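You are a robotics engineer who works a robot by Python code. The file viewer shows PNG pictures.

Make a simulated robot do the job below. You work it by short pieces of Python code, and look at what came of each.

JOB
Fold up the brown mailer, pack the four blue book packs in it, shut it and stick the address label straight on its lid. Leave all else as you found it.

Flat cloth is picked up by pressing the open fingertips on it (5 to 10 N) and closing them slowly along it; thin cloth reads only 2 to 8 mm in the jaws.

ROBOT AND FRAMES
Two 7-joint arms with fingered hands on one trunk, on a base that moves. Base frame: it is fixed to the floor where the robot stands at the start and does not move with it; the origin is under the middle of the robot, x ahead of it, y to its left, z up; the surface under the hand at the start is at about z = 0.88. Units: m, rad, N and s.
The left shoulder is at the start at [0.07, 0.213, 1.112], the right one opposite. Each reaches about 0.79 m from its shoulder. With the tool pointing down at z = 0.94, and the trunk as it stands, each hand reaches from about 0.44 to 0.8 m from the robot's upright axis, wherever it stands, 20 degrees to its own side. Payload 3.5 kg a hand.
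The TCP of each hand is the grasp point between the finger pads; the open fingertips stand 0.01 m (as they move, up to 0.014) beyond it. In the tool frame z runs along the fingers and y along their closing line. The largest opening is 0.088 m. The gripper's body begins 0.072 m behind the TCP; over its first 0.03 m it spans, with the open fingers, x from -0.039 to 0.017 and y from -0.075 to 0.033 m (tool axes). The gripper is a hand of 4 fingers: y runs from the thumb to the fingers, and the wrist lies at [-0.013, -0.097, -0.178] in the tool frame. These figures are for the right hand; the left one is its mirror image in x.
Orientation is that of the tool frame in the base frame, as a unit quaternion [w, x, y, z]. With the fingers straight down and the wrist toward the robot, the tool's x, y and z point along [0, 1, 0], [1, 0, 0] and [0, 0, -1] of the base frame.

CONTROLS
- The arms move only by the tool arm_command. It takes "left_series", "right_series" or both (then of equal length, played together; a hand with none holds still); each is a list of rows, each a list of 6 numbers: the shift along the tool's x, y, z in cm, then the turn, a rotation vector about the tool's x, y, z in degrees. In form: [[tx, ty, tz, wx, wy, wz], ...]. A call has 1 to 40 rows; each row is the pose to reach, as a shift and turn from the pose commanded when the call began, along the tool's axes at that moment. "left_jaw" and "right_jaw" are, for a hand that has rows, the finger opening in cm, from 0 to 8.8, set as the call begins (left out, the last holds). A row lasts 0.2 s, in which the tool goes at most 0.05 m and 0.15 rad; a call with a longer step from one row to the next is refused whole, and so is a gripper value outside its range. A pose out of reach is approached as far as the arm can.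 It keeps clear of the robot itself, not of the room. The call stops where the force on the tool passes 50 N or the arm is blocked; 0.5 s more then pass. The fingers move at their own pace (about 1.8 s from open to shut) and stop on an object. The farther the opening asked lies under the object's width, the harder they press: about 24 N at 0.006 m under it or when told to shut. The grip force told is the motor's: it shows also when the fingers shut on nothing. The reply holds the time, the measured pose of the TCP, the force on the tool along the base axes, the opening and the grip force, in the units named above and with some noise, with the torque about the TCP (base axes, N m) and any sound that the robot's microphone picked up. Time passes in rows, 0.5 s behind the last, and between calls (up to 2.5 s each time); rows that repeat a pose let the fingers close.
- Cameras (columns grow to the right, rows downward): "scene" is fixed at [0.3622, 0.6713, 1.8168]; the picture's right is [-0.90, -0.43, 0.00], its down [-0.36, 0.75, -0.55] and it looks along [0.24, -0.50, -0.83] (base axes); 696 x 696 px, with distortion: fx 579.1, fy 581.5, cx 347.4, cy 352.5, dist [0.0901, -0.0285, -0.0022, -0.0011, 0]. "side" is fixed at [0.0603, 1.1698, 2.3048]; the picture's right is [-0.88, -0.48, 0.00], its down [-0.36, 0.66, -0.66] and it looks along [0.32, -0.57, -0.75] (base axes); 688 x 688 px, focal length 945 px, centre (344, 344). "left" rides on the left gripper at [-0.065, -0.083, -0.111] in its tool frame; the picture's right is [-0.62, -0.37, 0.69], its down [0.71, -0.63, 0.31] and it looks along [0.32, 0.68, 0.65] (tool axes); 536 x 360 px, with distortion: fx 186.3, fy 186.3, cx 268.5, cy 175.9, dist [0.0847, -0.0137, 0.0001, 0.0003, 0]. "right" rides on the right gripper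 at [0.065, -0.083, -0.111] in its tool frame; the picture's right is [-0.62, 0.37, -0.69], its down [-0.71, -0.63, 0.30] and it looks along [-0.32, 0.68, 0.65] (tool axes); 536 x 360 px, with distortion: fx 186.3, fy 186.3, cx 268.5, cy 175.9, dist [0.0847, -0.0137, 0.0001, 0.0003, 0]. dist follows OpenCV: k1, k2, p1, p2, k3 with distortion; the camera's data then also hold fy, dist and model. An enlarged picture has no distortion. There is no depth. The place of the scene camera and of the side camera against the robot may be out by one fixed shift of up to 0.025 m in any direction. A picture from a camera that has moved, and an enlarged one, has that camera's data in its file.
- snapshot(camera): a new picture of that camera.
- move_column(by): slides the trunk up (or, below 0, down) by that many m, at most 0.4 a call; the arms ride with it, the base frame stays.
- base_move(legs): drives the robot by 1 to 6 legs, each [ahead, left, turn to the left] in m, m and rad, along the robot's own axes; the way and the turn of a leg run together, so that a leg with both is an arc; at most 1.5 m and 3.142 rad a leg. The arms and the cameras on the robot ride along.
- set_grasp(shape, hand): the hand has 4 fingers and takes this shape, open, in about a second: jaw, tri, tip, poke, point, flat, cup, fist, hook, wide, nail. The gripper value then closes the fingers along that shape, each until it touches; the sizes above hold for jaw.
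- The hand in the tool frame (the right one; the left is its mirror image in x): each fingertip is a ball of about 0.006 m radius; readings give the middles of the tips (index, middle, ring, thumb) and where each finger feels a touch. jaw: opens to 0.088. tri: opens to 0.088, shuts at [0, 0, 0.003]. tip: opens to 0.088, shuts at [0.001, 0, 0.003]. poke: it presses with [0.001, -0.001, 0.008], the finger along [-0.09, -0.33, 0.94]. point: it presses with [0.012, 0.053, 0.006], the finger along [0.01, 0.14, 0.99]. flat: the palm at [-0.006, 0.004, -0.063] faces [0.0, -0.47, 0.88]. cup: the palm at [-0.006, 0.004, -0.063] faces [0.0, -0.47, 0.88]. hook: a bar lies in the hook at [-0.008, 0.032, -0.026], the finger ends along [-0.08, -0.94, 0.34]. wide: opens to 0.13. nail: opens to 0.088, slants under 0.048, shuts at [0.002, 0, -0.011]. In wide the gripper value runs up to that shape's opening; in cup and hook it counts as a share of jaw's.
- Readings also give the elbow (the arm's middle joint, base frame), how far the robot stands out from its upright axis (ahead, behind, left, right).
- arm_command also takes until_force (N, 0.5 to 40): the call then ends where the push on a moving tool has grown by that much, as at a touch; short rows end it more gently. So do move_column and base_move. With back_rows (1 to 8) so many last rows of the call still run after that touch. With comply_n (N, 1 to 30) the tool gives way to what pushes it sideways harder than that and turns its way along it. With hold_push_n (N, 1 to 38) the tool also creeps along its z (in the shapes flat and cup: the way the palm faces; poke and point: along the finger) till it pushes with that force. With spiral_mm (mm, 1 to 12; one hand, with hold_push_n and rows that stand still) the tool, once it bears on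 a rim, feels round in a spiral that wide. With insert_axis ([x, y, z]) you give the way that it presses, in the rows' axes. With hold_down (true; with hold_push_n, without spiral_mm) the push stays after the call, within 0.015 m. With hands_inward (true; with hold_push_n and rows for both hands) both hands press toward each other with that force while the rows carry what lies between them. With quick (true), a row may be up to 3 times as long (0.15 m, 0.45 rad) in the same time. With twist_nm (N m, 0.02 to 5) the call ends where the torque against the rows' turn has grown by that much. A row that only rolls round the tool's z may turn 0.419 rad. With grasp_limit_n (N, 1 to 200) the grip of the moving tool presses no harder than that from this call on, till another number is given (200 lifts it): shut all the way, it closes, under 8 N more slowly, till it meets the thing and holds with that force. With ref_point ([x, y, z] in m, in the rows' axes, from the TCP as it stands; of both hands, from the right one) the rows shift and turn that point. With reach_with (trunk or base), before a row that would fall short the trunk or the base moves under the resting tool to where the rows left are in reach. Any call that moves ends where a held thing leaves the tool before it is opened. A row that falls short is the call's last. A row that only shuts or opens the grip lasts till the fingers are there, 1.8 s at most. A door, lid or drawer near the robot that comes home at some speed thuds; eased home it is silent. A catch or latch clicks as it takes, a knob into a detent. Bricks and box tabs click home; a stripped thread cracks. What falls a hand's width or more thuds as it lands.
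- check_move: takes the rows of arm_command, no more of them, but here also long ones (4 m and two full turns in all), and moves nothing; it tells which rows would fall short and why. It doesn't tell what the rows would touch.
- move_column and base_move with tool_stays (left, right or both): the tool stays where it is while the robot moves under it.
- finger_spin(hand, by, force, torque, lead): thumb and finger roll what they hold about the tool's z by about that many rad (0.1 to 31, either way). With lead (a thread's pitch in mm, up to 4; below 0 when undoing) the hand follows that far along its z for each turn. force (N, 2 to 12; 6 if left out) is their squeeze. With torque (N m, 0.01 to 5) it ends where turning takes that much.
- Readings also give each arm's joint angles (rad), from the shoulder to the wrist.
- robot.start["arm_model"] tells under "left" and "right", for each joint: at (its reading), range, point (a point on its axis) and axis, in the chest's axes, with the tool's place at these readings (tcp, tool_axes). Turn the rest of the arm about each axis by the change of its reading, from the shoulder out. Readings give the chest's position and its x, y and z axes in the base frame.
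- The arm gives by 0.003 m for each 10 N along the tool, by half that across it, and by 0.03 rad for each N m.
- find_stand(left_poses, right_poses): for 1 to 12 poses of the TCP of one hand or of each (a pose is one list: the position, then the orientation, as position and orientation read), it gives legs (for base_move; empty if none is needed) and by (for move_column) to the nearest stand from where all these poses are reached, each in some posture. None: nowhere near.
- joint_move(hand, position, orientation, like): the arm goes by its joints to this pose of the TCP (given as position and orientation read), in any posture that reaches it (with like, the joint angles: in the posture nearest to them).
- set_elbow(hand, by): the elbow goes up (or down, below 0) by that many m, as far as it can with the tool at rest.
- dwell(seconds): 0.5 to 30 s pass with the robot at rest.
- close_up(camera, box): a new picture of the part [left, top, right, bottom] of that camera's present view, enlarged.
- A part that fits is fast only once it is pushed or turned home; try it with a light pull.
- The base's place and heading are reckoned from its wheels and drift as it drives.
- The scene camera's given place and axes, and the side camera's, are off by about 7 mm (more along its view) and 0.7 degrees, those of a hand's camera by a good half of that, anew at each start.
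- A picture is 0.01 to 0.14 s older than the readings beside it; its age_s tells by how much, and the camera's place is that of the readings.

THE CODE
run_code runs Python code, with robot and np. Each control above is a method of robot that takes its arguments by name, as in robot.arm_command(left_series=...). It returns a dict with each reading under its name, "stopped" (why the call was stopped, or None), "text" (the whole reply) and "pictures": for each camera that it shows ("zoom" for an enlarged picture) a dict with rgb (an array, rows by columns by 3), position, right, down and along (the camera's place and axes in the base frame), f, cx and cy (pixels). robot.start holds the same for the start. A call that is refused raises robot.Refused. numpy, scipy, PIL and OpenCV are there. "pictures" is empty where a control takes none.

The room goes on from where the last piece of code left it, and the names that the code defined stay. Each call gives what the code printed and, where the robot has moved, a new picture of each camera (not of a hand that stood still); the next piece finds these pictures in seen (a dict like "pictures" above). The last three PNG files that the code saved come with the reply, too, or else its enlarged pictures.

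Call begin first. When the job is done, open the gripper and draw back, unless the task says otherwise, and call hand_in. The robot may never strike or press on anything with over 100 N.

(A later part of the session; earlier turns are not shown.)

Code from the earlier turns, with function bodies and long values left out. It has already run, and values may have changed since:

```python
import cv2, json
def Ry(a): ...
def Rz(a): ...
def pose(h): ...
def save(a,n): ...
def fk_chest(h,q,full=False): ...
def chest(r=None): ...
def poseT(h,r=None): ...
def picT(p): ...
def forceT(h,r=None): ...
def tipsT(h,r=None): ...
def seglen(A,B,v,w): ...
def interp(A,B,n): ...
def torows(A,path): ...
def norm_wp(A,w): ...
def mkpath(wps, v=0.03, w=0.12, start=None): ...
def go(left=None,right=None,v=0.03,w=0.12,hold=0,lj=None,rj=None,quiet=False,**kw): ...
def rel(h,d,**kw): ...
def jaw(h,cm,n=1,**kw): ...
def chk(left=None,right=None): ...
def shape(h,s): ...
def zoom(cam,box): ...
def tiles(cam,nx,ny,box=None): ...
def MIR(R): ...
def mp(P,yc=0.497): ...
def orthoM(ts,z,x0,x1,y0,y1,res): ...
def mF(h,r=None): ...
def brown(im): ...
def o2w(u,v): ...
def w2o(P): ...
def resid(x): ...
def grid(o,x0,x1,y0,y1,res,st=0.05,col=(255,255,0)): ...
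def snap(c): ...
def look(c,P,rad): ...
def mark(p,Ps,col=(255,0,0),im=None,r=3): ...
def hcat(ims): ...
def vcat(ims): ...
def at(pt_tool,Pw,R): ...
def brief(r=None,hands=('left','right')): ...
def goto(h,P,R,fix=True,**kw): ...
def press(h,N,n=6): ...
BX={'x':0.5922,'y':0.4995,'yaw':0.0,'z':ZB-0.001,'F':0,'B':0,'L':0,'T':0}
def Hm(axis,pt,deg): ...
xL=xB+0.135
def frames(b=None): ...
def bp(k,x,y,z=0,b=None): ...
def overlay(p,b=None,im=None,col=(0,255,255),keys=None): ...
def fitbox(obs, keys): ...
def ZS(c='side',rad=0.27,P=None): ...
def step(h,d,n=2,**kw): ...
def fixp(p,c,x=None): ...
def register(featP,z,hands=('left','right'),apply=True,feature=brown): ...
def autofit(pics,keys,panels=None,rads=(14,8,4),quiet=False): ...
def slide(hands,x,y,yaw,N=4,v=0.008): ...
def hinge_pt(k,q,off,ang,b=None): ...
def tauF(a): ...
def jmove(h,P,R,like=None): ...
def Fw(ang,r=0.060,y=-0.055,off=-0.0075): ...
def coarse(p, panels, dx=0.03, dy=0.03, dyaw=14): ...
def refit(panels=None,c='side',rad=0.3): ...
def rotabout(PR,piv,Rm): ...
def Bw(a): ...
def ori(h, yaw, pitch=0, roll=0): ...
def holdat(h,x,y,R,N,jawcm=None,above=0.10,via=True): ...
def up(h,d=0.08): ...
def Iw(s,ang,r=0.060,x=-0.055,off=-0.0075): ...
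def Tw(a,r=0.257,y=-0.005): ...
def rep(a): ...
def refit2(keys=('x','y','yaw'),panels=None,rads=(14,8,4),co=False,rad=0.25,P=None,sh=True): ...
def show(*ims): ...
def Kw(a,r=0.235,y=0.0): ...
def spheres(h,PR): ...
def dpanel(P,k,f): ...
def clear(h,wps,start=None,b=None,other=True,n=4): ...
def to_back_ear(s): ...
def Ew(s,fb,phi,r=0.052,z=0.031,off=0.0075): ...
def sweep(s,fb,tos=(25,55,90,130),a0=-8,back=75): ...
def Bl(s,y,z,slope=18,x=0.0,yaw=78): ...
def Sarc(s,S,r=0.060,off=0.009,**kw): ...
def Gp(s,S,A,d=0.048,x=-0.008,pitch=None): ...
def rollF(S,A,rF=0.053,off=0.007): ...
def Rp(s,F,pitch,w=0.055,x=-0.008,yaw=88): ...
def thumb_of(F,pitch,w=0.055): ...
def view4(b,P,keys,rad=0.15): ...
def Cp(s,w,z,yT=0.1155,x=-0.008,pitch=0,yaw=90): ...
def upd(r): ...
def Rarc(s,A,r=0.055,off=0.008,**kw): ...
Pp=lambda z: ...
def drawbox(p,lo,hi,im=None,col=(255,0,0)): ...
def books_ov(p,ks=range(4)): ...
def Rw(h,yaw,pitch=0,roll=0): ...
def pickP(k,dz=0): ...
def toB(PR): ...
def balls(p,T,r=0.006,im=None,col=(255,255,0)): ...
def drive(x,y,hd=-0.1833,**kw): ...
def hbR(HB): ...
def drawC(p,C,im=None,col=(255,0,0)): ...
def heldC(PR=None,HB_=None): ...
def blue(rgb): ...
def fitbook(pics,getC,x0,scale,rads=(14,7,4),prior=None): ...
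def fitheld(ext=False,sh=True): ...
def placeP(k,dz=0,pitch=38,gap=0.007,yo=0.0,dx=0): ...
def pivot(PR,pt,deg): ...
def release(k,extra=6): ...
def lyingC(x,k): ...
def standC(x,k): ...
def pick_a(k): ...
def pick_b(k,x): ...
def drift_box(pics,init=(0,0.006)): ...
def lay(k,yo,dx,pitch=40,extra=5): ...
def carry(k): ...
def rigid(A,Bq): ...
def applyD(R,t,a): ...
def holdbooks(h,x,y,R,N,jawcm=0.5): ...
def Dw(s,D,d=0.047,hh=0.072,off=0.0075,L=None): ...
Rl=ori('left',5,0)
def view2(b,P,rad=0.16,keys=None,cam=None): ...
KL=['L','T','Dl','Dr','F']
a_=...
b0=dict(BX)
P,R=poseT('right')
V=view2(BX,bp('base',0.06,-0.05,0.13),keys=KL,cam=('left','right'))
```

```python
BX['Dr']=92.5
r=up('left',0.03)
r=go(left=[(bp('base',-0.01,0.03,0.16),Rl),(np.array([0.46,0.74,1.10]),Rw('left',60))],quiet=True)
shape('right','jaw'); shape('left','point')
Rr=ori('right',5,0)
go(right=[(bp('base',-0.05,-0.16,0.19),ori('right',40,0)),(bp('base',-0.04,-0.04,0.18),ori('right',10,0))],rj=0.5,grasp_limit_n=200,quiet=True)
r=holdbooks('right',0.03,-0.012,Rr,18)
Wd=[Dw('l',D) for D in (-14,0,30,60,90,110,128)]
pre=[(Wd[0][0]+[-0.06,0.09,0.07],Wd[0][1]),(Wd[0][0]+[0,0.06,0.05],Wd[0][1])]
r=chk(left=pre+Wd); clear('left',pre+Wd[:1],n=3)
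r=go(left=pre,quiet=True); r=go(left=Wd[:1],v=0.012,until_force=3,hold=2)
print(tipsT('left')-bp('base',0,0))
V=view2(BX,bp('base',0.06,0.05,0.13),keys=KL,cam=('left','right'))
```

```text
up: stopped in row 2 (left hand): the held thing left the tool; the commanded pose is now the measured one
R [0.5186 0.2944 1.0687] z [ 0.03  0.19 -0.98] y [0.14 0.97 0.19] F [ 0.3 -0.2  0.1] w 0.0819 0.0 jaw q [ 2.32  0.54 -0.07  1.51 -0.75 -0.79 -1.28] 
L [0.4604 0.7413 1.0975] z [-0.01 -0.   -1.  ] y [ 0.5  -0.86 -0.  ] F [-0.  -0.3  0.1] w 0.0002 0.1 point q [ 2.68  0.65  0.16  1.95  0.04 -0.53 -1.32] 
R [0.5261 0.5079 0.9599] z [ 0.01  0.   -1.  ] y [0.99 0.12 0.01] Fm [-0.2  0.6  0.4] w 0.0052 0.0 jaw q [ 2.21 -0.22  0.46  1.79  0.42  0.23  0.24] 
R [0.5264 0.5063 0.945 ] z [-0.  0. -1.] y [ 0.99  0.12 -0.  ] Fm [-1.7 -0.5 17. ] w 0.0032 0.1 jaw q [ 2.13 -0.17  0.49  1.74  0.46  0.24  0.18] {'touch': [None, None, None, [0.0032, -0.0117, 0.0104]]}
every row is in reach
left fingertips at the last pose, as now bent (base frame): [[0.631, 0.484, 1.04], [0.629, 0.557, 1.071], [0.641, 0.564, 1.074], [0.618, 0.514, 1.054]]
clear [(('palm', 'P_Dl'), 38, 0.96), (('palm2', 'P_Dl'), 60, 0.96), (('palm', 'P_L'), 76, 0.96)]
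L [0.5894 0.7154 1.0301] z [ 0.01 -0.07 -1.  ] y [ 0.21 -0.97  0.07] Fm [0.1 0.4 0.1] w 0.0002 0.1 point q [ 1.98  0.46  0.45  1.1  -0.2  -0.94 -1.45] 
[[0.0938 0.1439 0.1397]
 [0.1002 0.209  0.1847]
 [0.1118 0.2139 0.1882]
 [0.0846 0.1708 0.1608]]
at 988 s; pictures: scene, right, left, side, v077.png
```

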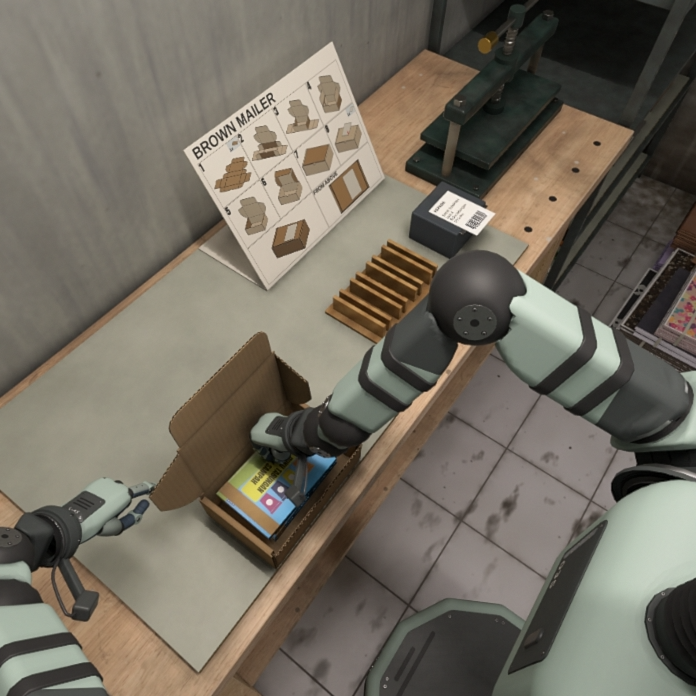

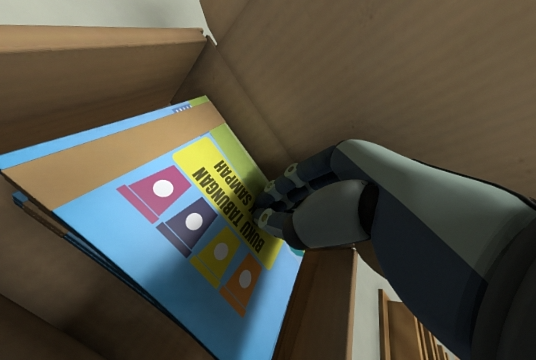

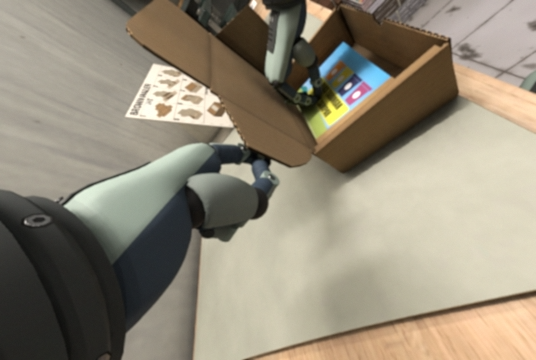

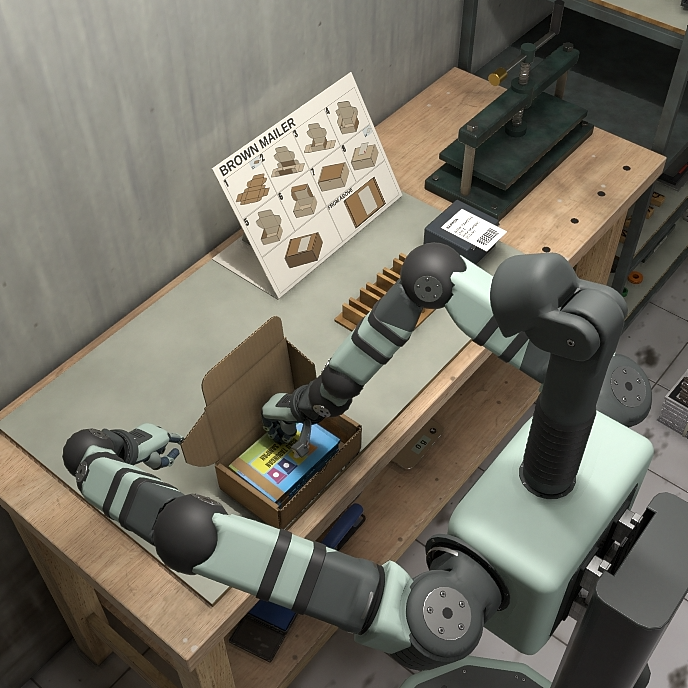

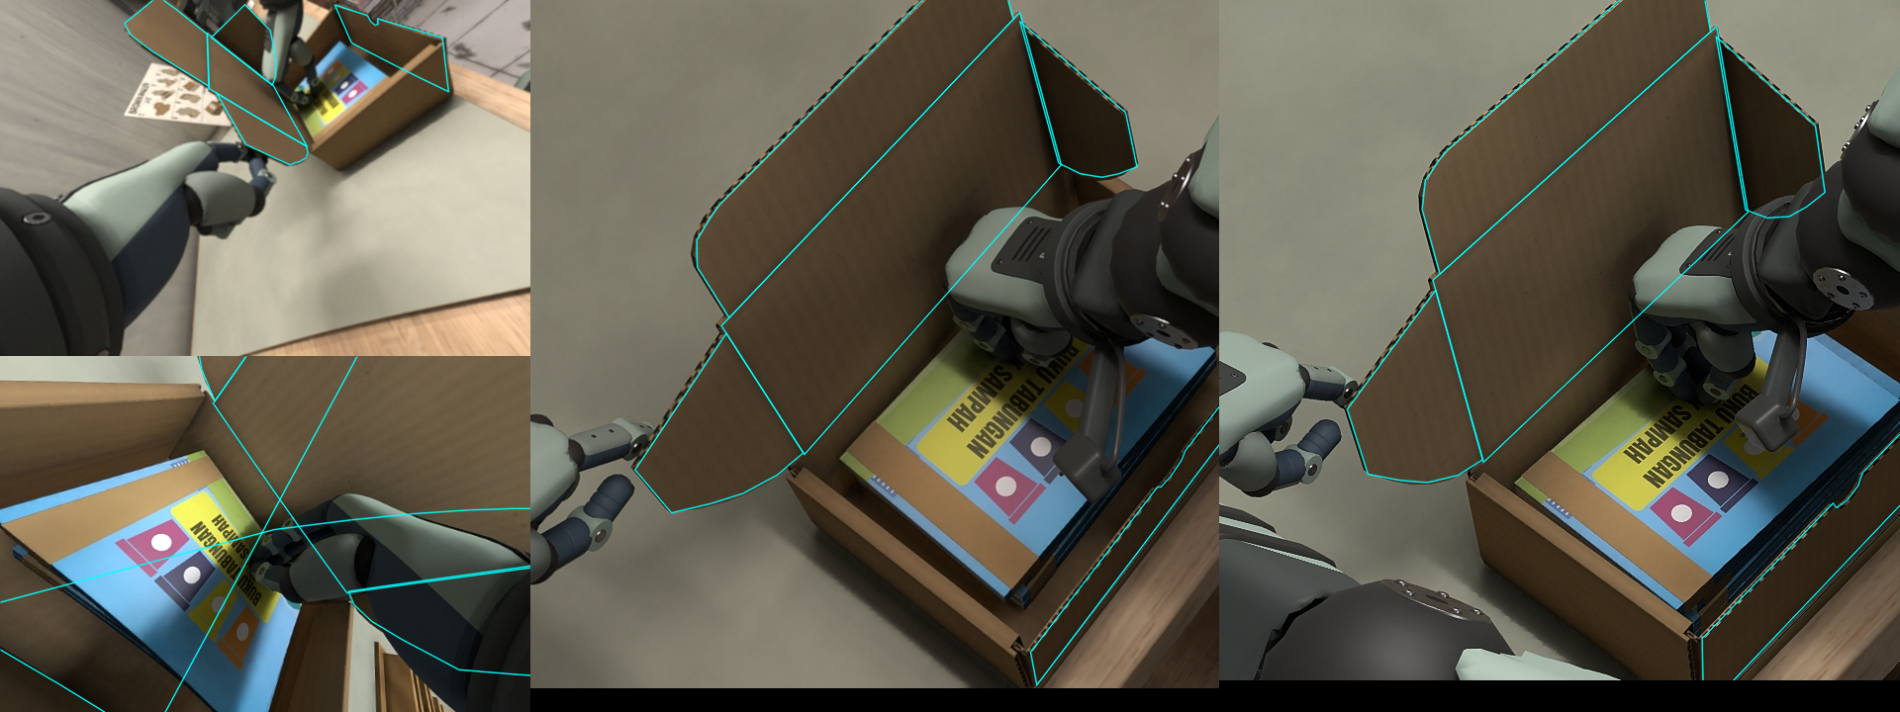

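```python
a_=-14
for a in (10,35,65,90,110,127):
    r=go(left=[Dw('l',x,d=np.interp(x,[70,110],[0.046,0.042])) for x in np.linspace(a_,a,4)[1:]],v=0.008,hold=3); a_=a
    if r['stopped'] or np.linalg.norm(mF('left'))>9: break
else:
    r=go(left=[Dw('l',x,d=0.044) for x in (115,100,85,70,60)],v=0.012,hold=1)
    P,R=poseT('left'); r=go(left=[(P+[-0.03,0.07,0.04],R)])
BX['Dl']=88
V=view2(BX,bp('base',0.06,0.03,0.13),keys=KL,cam=('left','right'))
q=look('scene',bp('Dl',0.2,0.13),0.08); s=look('side',bp('Dl',0.2,0.13),0.08)
show(overlay(q,keys=['Dl']),overlay(s,keys=['Dl']))
```

```text
L [0.5718 0.7184 1.0322] z [ 0.02 -0.08 -1.  ] y [ 0.2  -0.98  0.08] Fm [ 0.9 -0.2 -0.1] w 0.0002 0.1 point q [ 2.04  0.5   0.41  1.23 -0.22 -0.88 -1.48] {'touch': [[-0.0159, 0.0414, -0.0348], None, None, None]}
L [0.5511 0.7131 1.0293] z [ 0.03 -0.15 -0.99] y [ 0.18 -0.97  0.15] Fm [ 2.3  2.  -0.7] w 0.0807 0.0 point q [ 2.07  0.56  0.41  1.34 -0.26 -0.84 -1.5 ] {'touch': [[-0.0163, 0.0564, 0.0041], None, None, None]}
L [0.5332 0.6968 1.0292] z [ 0.04 -0.19 -0.98] y [ 0.21 -0.96  0.19] Fm [ 1.7  2.  -1.1] w 0.0807 0.0 point q [ 2.11  0.61  0.43  1.48 -0.22 -0.74 -1.52] {'touch': [[-0.0163, 0.0581, 0.0041], None, None, None]}
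L [0.5283 0.6748 1.0279] z [ 0.05 -0.22 -0.97] y [ 0.24 -0.95  0.22] Fm [ 0.8  2.1 -0.4] w 0.0002 0.0 point q [ 2.11  0.61  0.45  1.56 -0.22 -0.65 -1.5 ] {'touch': [[-0.0106, 0.0602, 0.0028], None, None, None]}
L [0.5226 0.6611 1.027 ] z [ 0.09 -0.24 -0.97] y [ 0.34 -0.9   0.25] Fm [-0.2  2.2  0.6] w 0.0805 0.1 point q [ 2.14  0.64  0.45  1.68 -0.21 -0.46 -1.45] {'touch': [[-0.0083, 0.0561, 0.0047], None, None, None]}
L [0.5216 0.6465 1.0245] z [ 0.13 -0.24 -0.96] y [ 0.44 -0.86  0.27] Fm [-0.6  2.2  0.1] w 0.0002 0.1 point q [ 2.15  0.64  0.46  1.76 -0.19 -0.3  -1.4 ] {'touch': [[-0.0086, 0.059, 0.0043], None, None, None]}
L [0.539  0.6969 1.0284] z [ 0.04 -0.18 -0.98] y [ 0.21 -0.96  0.19] F [-0.7 -0.2 -1. ] w 0.0002 0.1 point q [ 2.1   0.59  0.42  1.45 -0.24 -0.75 -1.5 ] 
L [0.5085 0.7675 1.0686] z [ 0.04 -0.18 -0.98] y [ 0.21 -0.96  0.19] F [-0.  -0.3 -0.1] w 0.0002 0.0 point q [ 2.3   0.73  0.27  1.52 -0.23 -0.89 -1.56]
at 1002 s; pictures: scene, left, side, v078.png, v079.png
```

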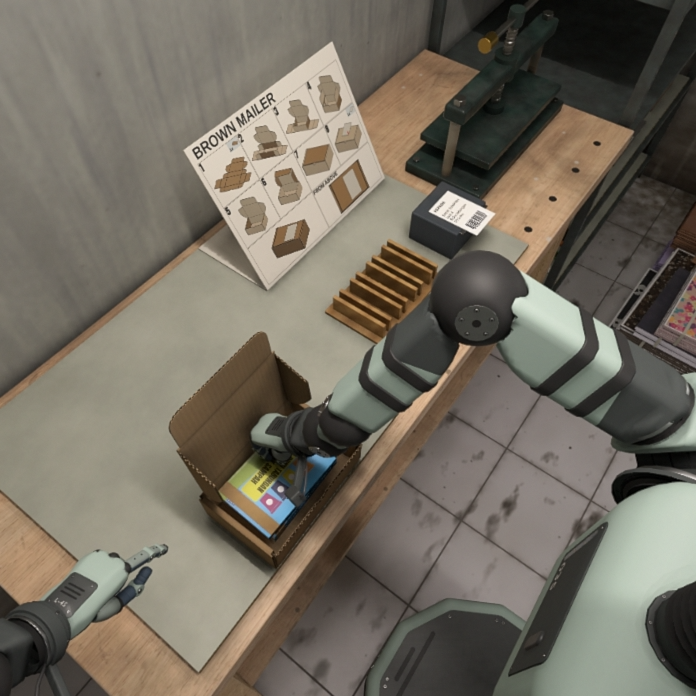

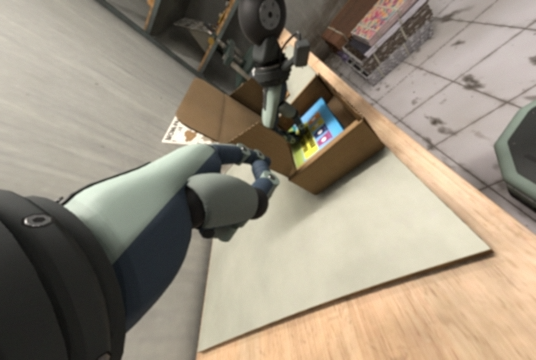

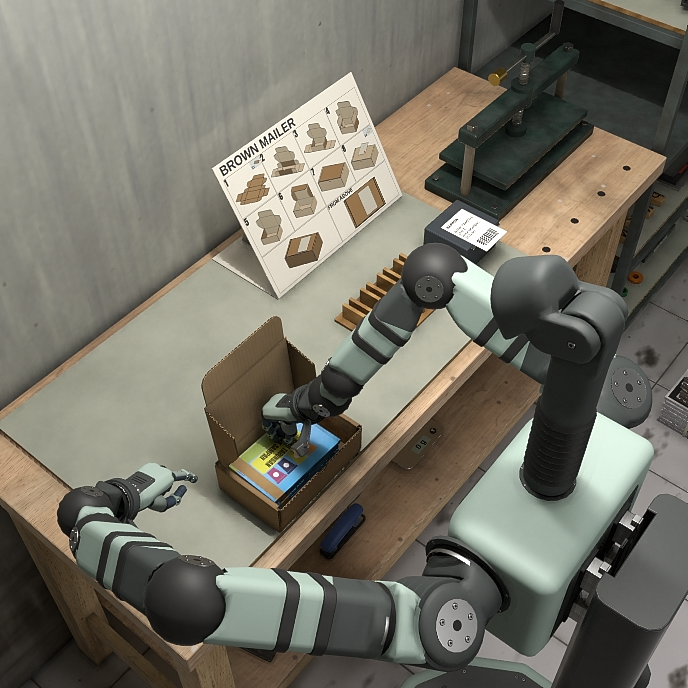

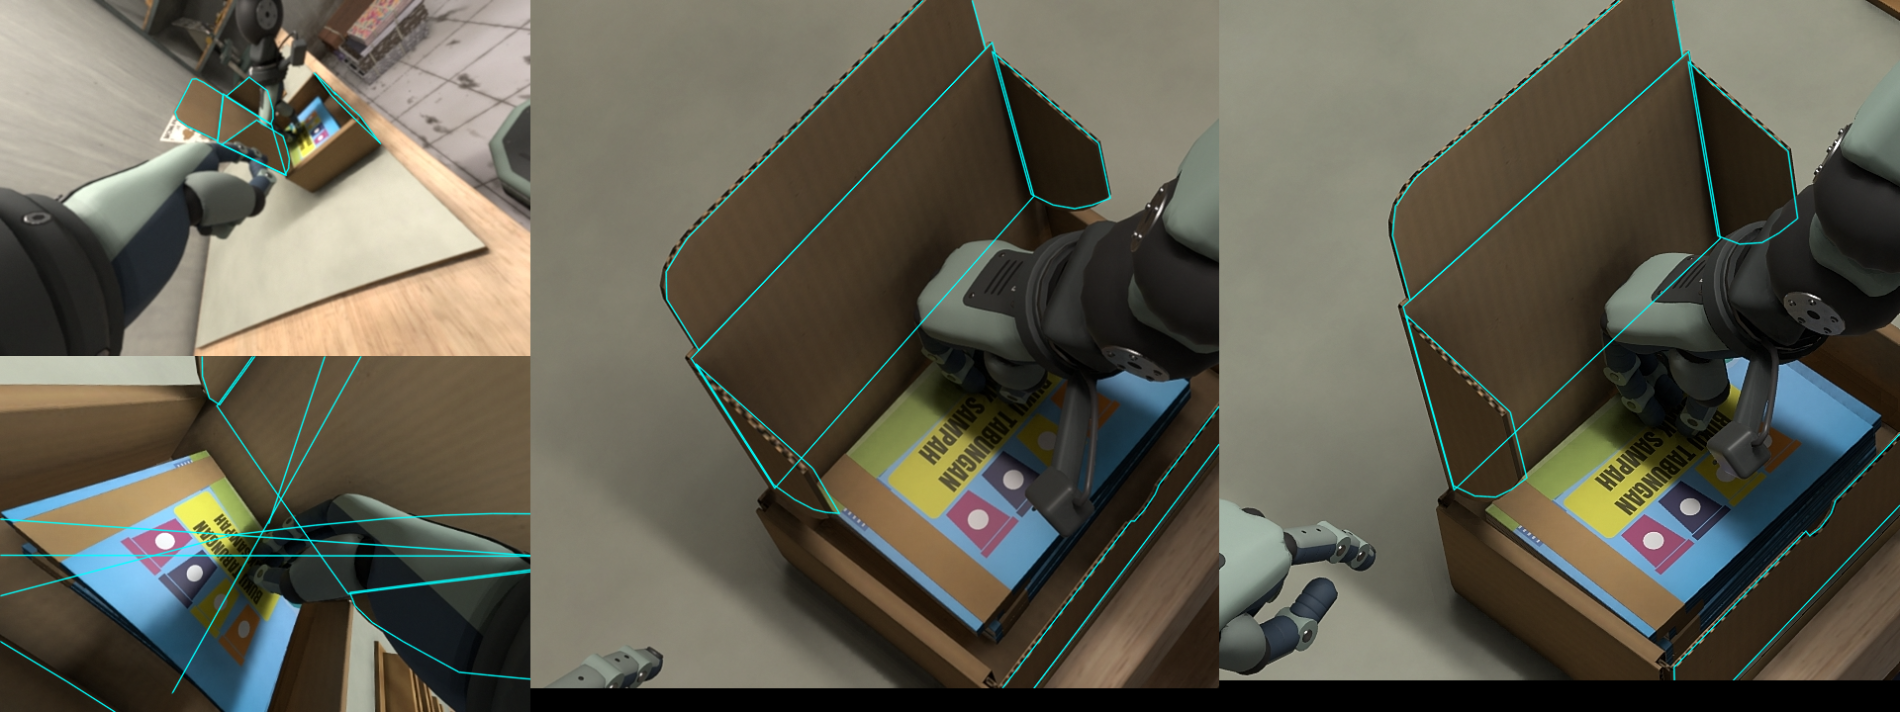

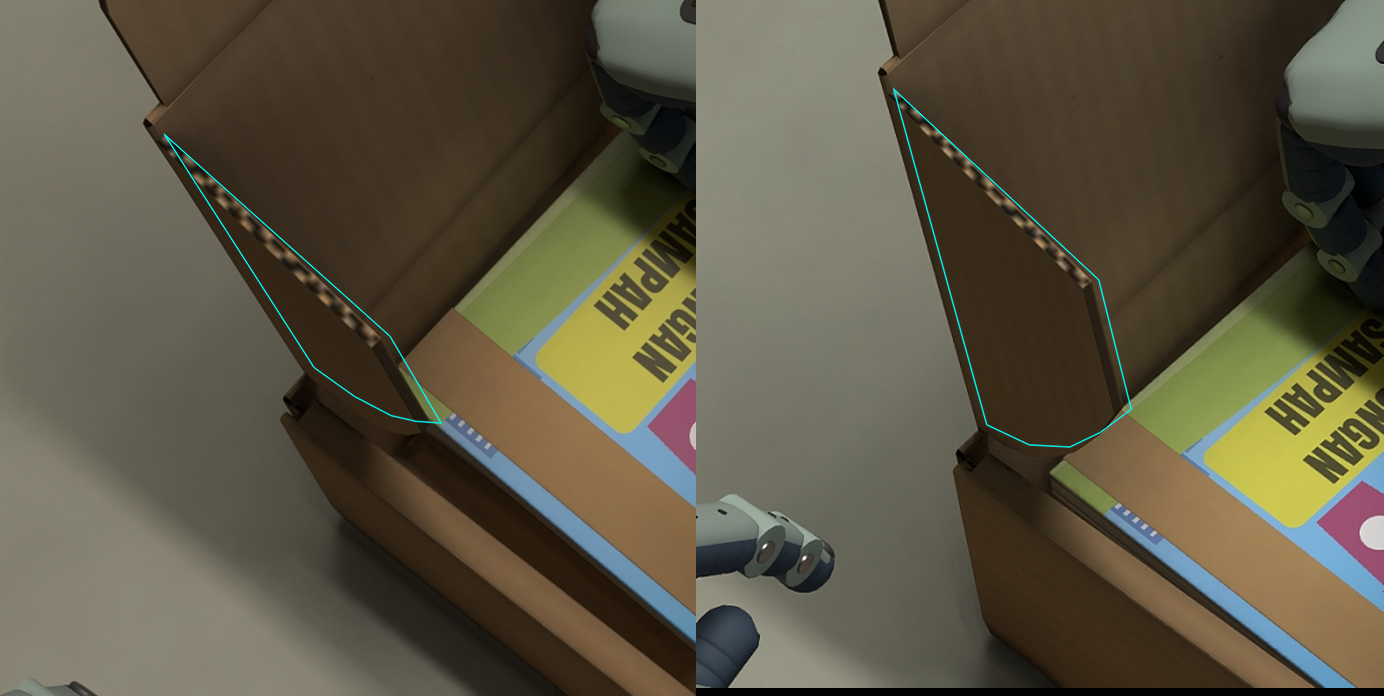

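```python
r=go(left=[Dw('l',65,d=0.044)],quiet=True)
r=go(left=[Dw('l',x,d=0.042) for x in (85,100,115,125,132)],v=0.008,hold=3)
r=go(left=[Dw('l',x,d=0.044) for x in (115,100,85,70,60)],v=0.012,hold=1,quiet=True)
P,R=poseT('left'); r=go(left=[(P+[-0.05,0.09,0.05],R)])
r=up('right',0.03)
r=go(right=[(bp('base',-0.03,-0.01,0.17),Rr),(bp('base',-0.08,-0.03,0.30),Rr)],rj=3.0)
BX['Dl']=90
q=look('scene',bp('Dl',0.2,0.13),0.08); s=look('side',bp('Dl',0.2,0.13),0.08)
show(overlay(q,keys=['Dl']),overlay(s,keys=['Dl']))
def Tp(L,T,pitch,r=0.044,y=0.0):
    b=dict(BX,L=L,T=T); R=ori('right',0,pitch)
    return at([-0.006,0,0.003],bp('T',xL+r,y,0,b),R)
seq=[(0,0,0),(10,12,14),(14,30,28),(12,50,42),(7,70,54),(2,90,66),(-2,112,80)]
Wt=[Tp(*s_) for s_ in seq]
for w_ in Wt: print(w_[0].round(3))
r=chk(right=[(Wt[0][0]+[0,0,0.05],Wt[0][1])]+Wt)
r=robot.find_stand(right_poses=[toB(w_) for w_ in Wt]); print(r['text'])
```

```text
L [0.5197 0.6456 1.0226] z [ 0.13 -0.25 -0.96] y [ 0.46 -0.85  0.28] Fm [-0.7  2.1  0.1] w 0.0804 0.0 point q [ 2.13  0.65  0.48  1.78 -0.18 -0.26 -1.4 ] {'touch': [[-0.0081, 0.0576, 0.004], None, None, None]}
L [0.4898 0.7869 1.0812] z [ 0.05 -0.18 -0.98] y [ 0.22 -0.96  0.19] F [ 0.9  0.3 -0.9] w 0.0002 0.1 point q [ 2.4   0.78  0.2   1.58 -0.2  -0.91 -1.61] 
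R [0.416  0.4835 1.1936] z [-0.  0. -1.] y [ 0.99  0.12 -0.  ] F [-0.2  0.5 -0.4] w 0.0298 0.1 jaw q [ 2.83  0.22  0.95  2.17  0.82 -0.24  0.22] 
[0.583 0.526 1.146]
[0.542 0.525 1.144]
[0.517 0.524 1.134]
[0.512 0.524 1.124]
[0.519 0.524 1.114]
[0.528 0.524 1.103]
[0.539 0.525 1.088]
right hand would fall short: row 5, 6, 7, 8 (row 5: the arm would meet the robot's body; short by 0.005 m and 0.122 rad; another posture of the arm reaches the last pose; with reach_with the robot looks for a place from which the rows are in reach)
right fingertips at the last pose, as now bent (base frame): [[0.633, 0.422, 1.11], [0.631, 0.408, 1.11], [0.626, 0.395, 1.111], [0.625, 0.419, 1.068]]
legs: [[0.0, 0.075, 0.0]]
by: 0.0
at 1012 s; pictures: scene, right, left, side, v080.png
```

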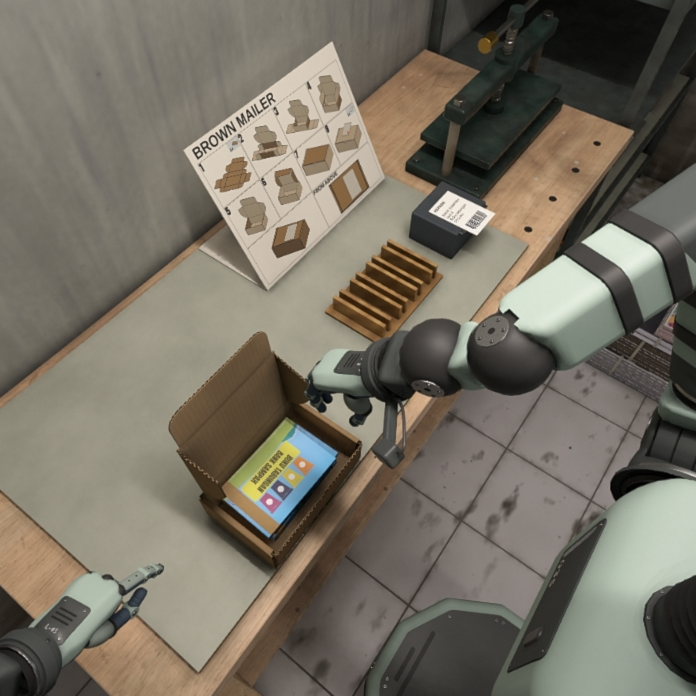

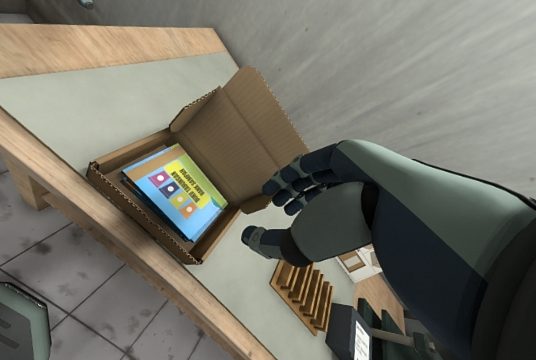

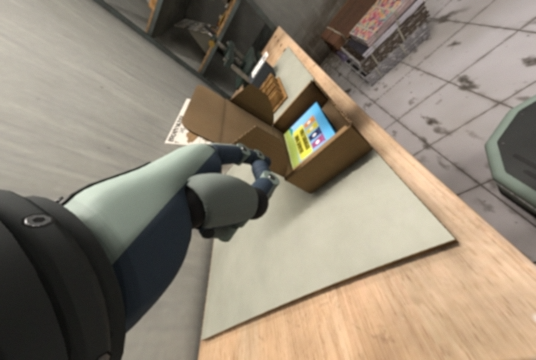

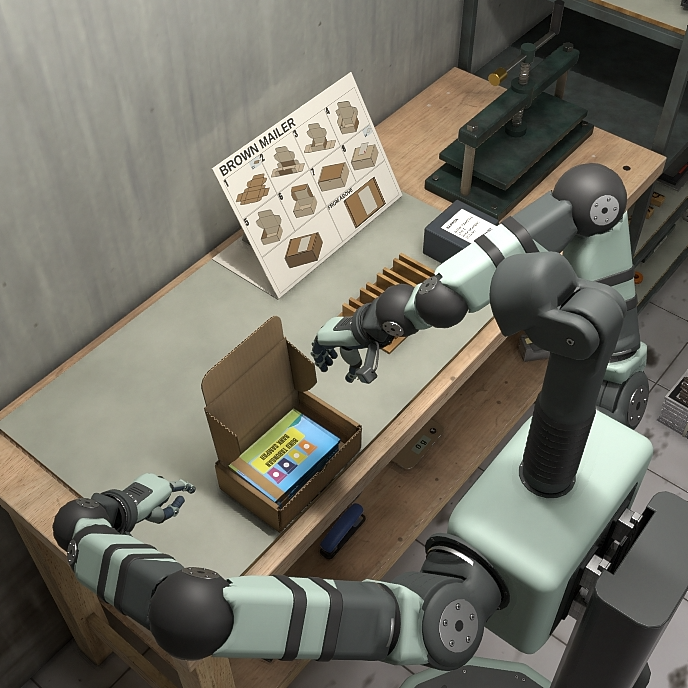

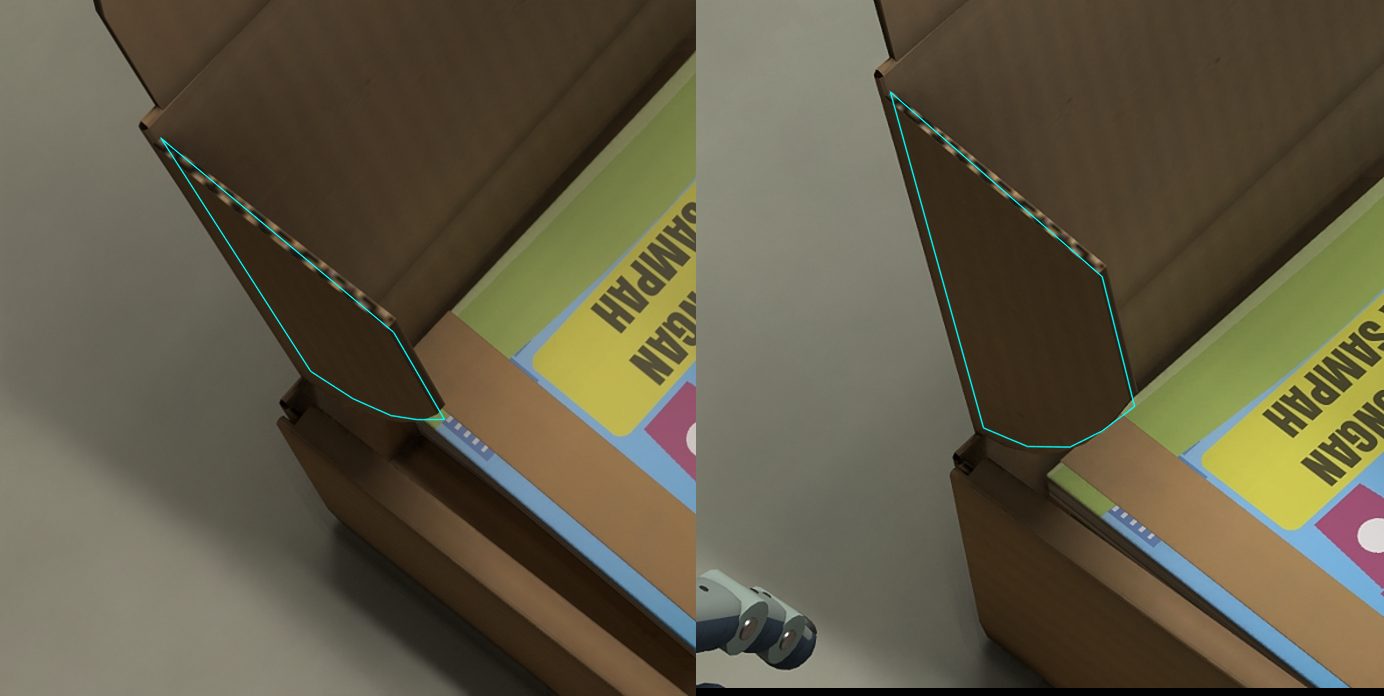

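```python
BX['Dl']=91.5
shape('left','jaw')
drive(-0.14,0.58)
r=chk(right=[(Wt[0][0]+[0,0,0.05],Wt[0][1])]+Wt)
```

```text
L [0.4906 0.787  1.0794] z [ 0.05 -0.18 -0.98] y [ 0.22 -0.96  0.19] F [ 0.9 -0.3  0.5] w 0.0811 0.1 jaw q [ 2.41  0.78  0.19  1.58 -0.2  -0.91 -1.61] 
base [-0.1408  0.5849  0.    ] -0.149 None
every row is in reach
right fingertips at the last pose, as now bent (base frame): [[0.633, 0.421, 1.106], [0.631, 0.406, 1.106], [0.627, 0.394, 1.108], [0.624, 0.417, 1.065]]
at 1015 s; pictures: scene, right, left, side
```

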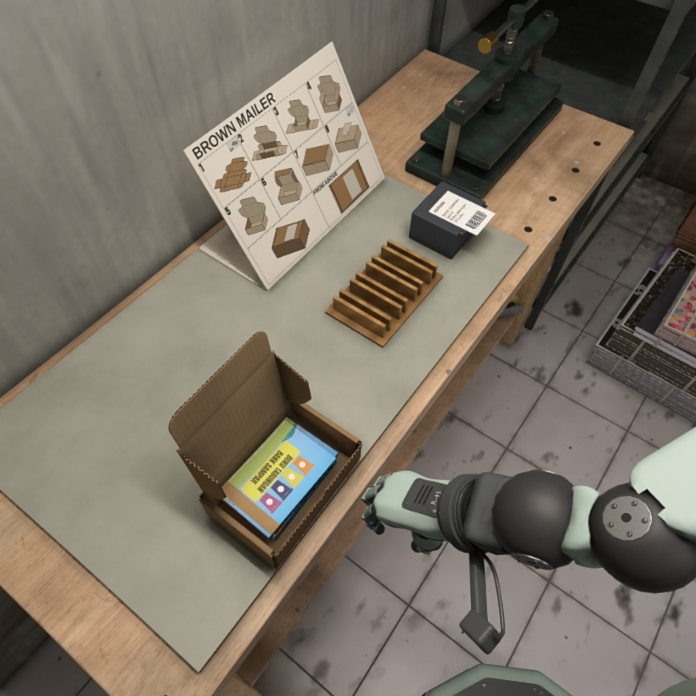

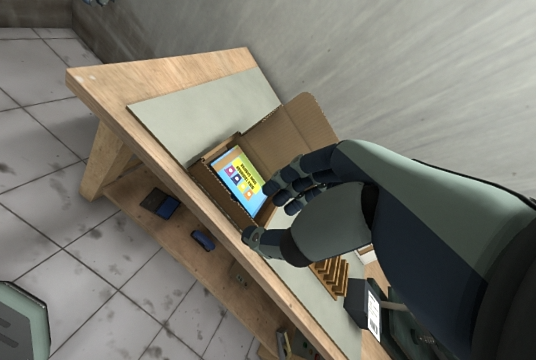

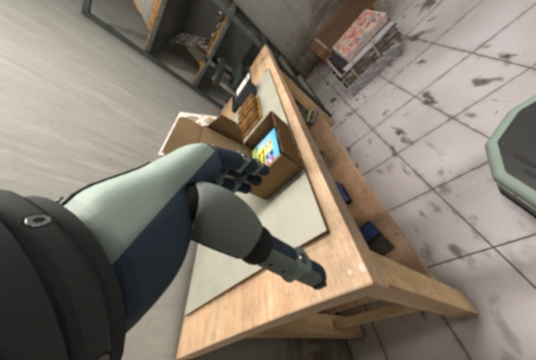

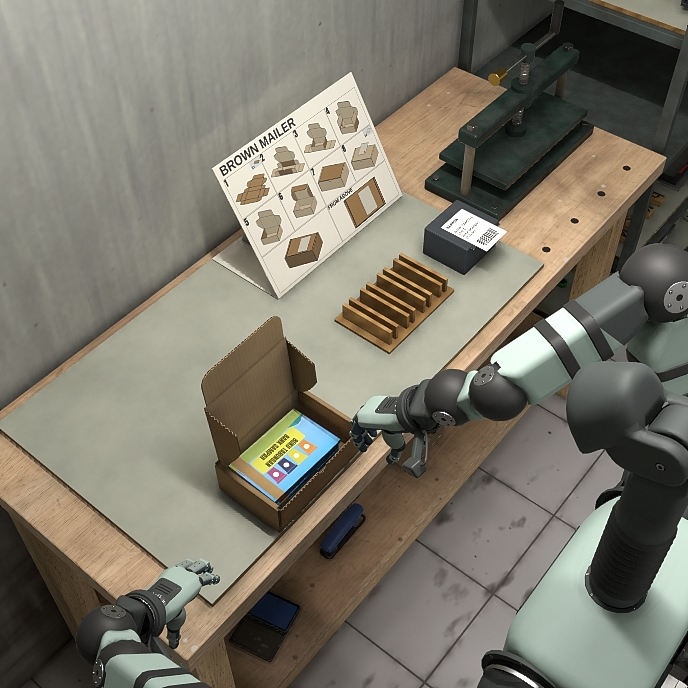

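```python
P,R=Tp(-0.6,0,0)
r=go(right=[(P+[-0.08,0,0.065],R),(P+[0,0,0.055],R)],quiet=True,rj=3.2)
r=goto('right',P+[0,0,0.04],R)
T=tipsT('right'); print(T-bp('T',xL+0.064,0))
pr=snap('right'); q=look('scene',T.mean(0),0.07); pl=snap('left')
show(cv2.resize(overlay(pr,keys=['T','L','Dl','Dr']),None,fx=1.7,fy=1.7),balls(q,T,im=overlay(q,keys=['T'])))
```

```text
R [0.5848 0.5249 1.187 ] z [ 0. -0. -1.] y [1.   0.04 0.  ] F [0.9 0.9 0.2] w 0.0321 0.1 jaw q [ 2.07 -0.19  0.31  0.54  0.5  -0.81 -0.24] 
[[ 0.0195  0.0104  0.0209]
 [ 0.0201 -0.0048  0.0212]
 [ 0.022  -0.0174  0.0241]
 [-0.0247  0.0047  0.0215]]
at 1023 s; pictures: scene, right, side, v081.png
```

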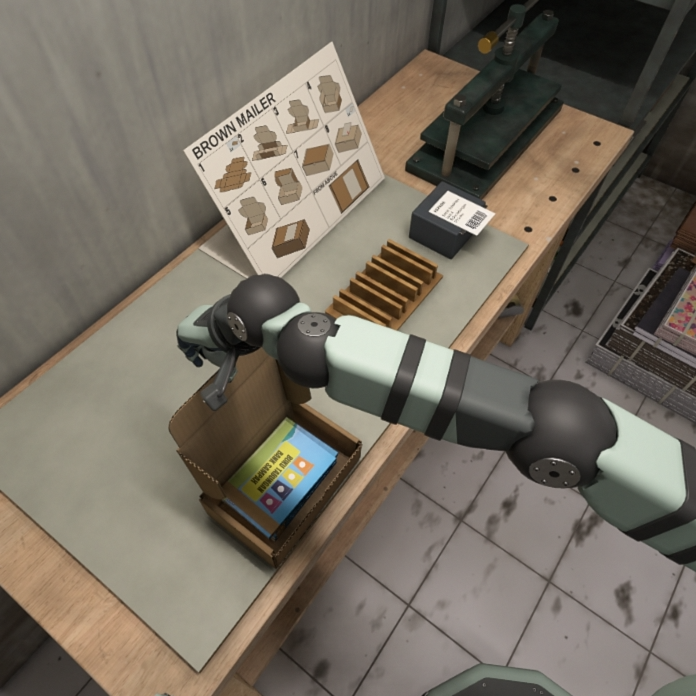

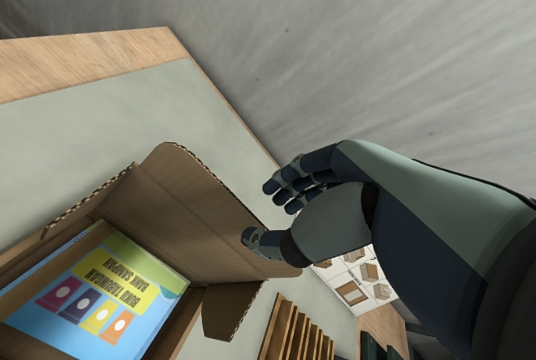

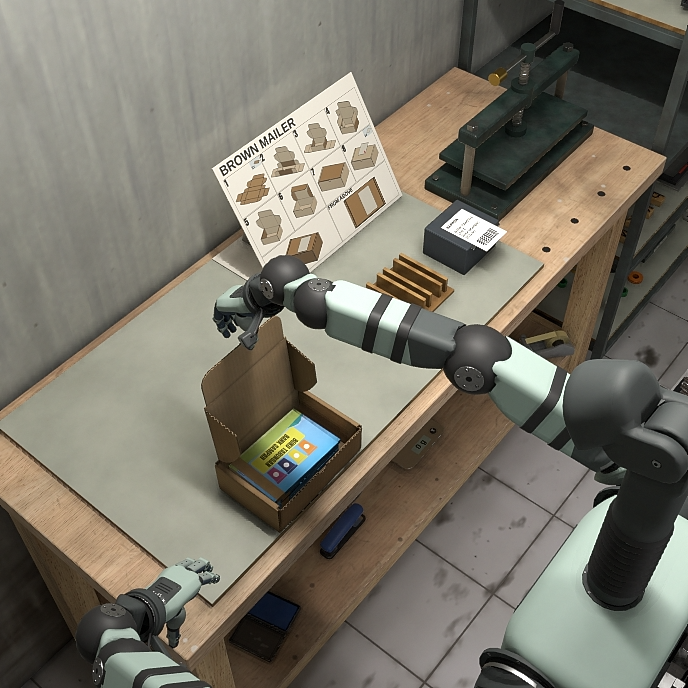

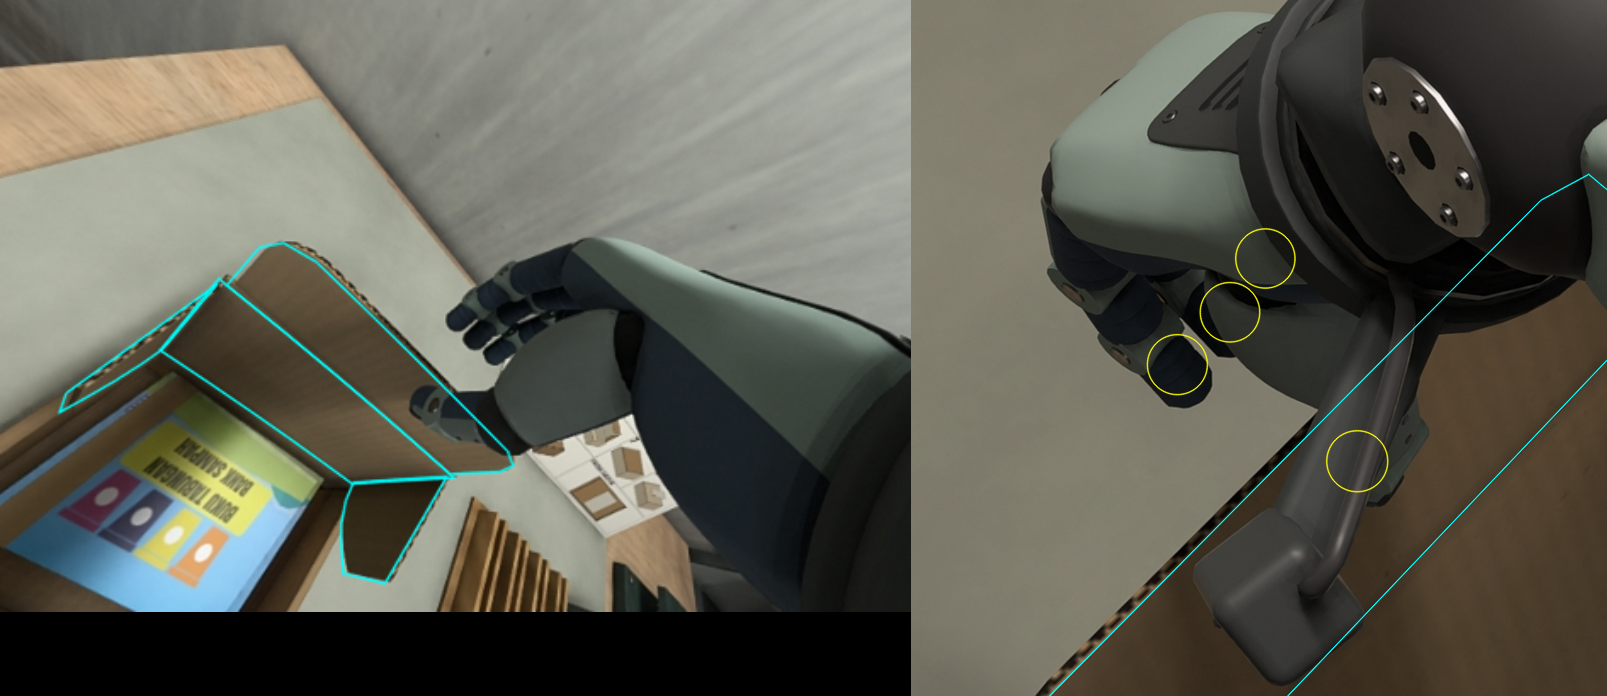

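```python
def Tp(L,T,pitch,r=0.044,y=0.0):
    b=dict(BX,L=L,T=T); R=ori('right',0,pitch)@Rz(5).T
    return at([-0.004,-0.001,0.003],bp('T',xL+r,y,0,b),R)
r=go(right=[Tp(-0.6,0,0)],v=0.01,until_force=3,hold=2)
r=jaw('right',0,n=4,grasp_limit_n=24)
for s_ in [(7,6,8),(11,14,15),(14,30,28),(12,50,42)]:
    r=go(right=[Tp(*s_)],v=0.006,w=0.05,hold=3)
    if r['stopped'] or np.linalg.norm(mF('right'))>22: break
V=view2(dict(BX,L=s_[0],T=s_[1]),bp('base',0.04,0.0,0.13),rad=0.17,keys=KL+['Sl'],cam=('left','right'))
```

```text
R [0.5844 0.5248 1.1448] z [-0.  0. -1.] y [ 0.99  0.12 -0.  ] Fm [ 0.1  0.  -0.1] w 0.0321 0.1 jaw q [ 2.07 -0.13  0.38  0.68  0.44 -0.67 -0.29] 
R [0.5845 0.5245 1.1443] z [-0. -0. -1.] y [ 0.99  0.12 -0.  ] Fm [ 0.2 -0.2  0.2] w 0.0 23.8 jaw q [ 2.07 -0.13  0.38  0.69  0.44 -0.67 -0.29] {'touch': [[0.0065, 0.0002, 0.0023], [-0.0115, -0.002, 0.0019], [-0.0217, -0.0032, -0.0002], [-0.0003, -0.0036, 0.0018]]}
R [0.5573 0.5246 1.1479] z [ 0.13  0.01 -0.99] y [0.98 0.12 0.13] Fm [ 0.8 -0.7 -0.2] w 0.0 23.9 jaw q [ 2.25  0.01  0.53  1.17  0.48 -0.26 -0.27] {'touch': [[0.0055, 0.0, 0.0029], [-0.0114, -0.0025, 0.0018], [-0.0219, -0.0032, 0.0003], [0.0005, -0.0041, 0.0014]]}
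R [0.5386 0.5213 1.1426] z [ 0.26  0.01 -0.96] y [0.96 0.12 0.26] Fm [ 0.9 -0.7 -0.7] w 0.0 23.9 jaw q [ 2.33  0.07  0.54  1.44  0.47  0.03 -0.21] {'touch': [[0.0056, 0.0005, 0.003], [-0.0109, -0.0017, 0.0017], [-0.0211, -0.0026, -0.0005], [0.0001, -0.004, 0.0032]]}
R [0.5179 0.5216 1.1381] z [ 0.47  0.01 -0.88] y [0.88 0.12 0.47] Fm [-0.6 -3.   5. ] w 0.0 23.9 jaw q [ 2.37  0.08  0.52  1.7   0.47  0.44 -0.11] {'touch': [[0.0048, 0.0016, 0.0027], [-0.0087, -0.0007, 0.0031], [-0.0239, -0.0023, -0.0009], [-0.0008, -0.0029, 0.0019]]}
R [0.5102 0.5232 1.1322] z [ 0.68  0.02 -0.74] y [0.73 0.12 0.67] Fm [-4.9 -3.4 16.6] w 0.0 23.9 jaw q [ 2.31  0.04  0.49  1.82  0.49  0.87 -0.02] {'touch': [[0.0052, 0.0018, 0.003], [-0.0095, -0.0003, 0.0021], [-0.0223, -0.0005, -0.001], [-0.0016, -0.0025, 0.0025]]}
at 1039 s; pictures: scene, right, side, v082.png
```

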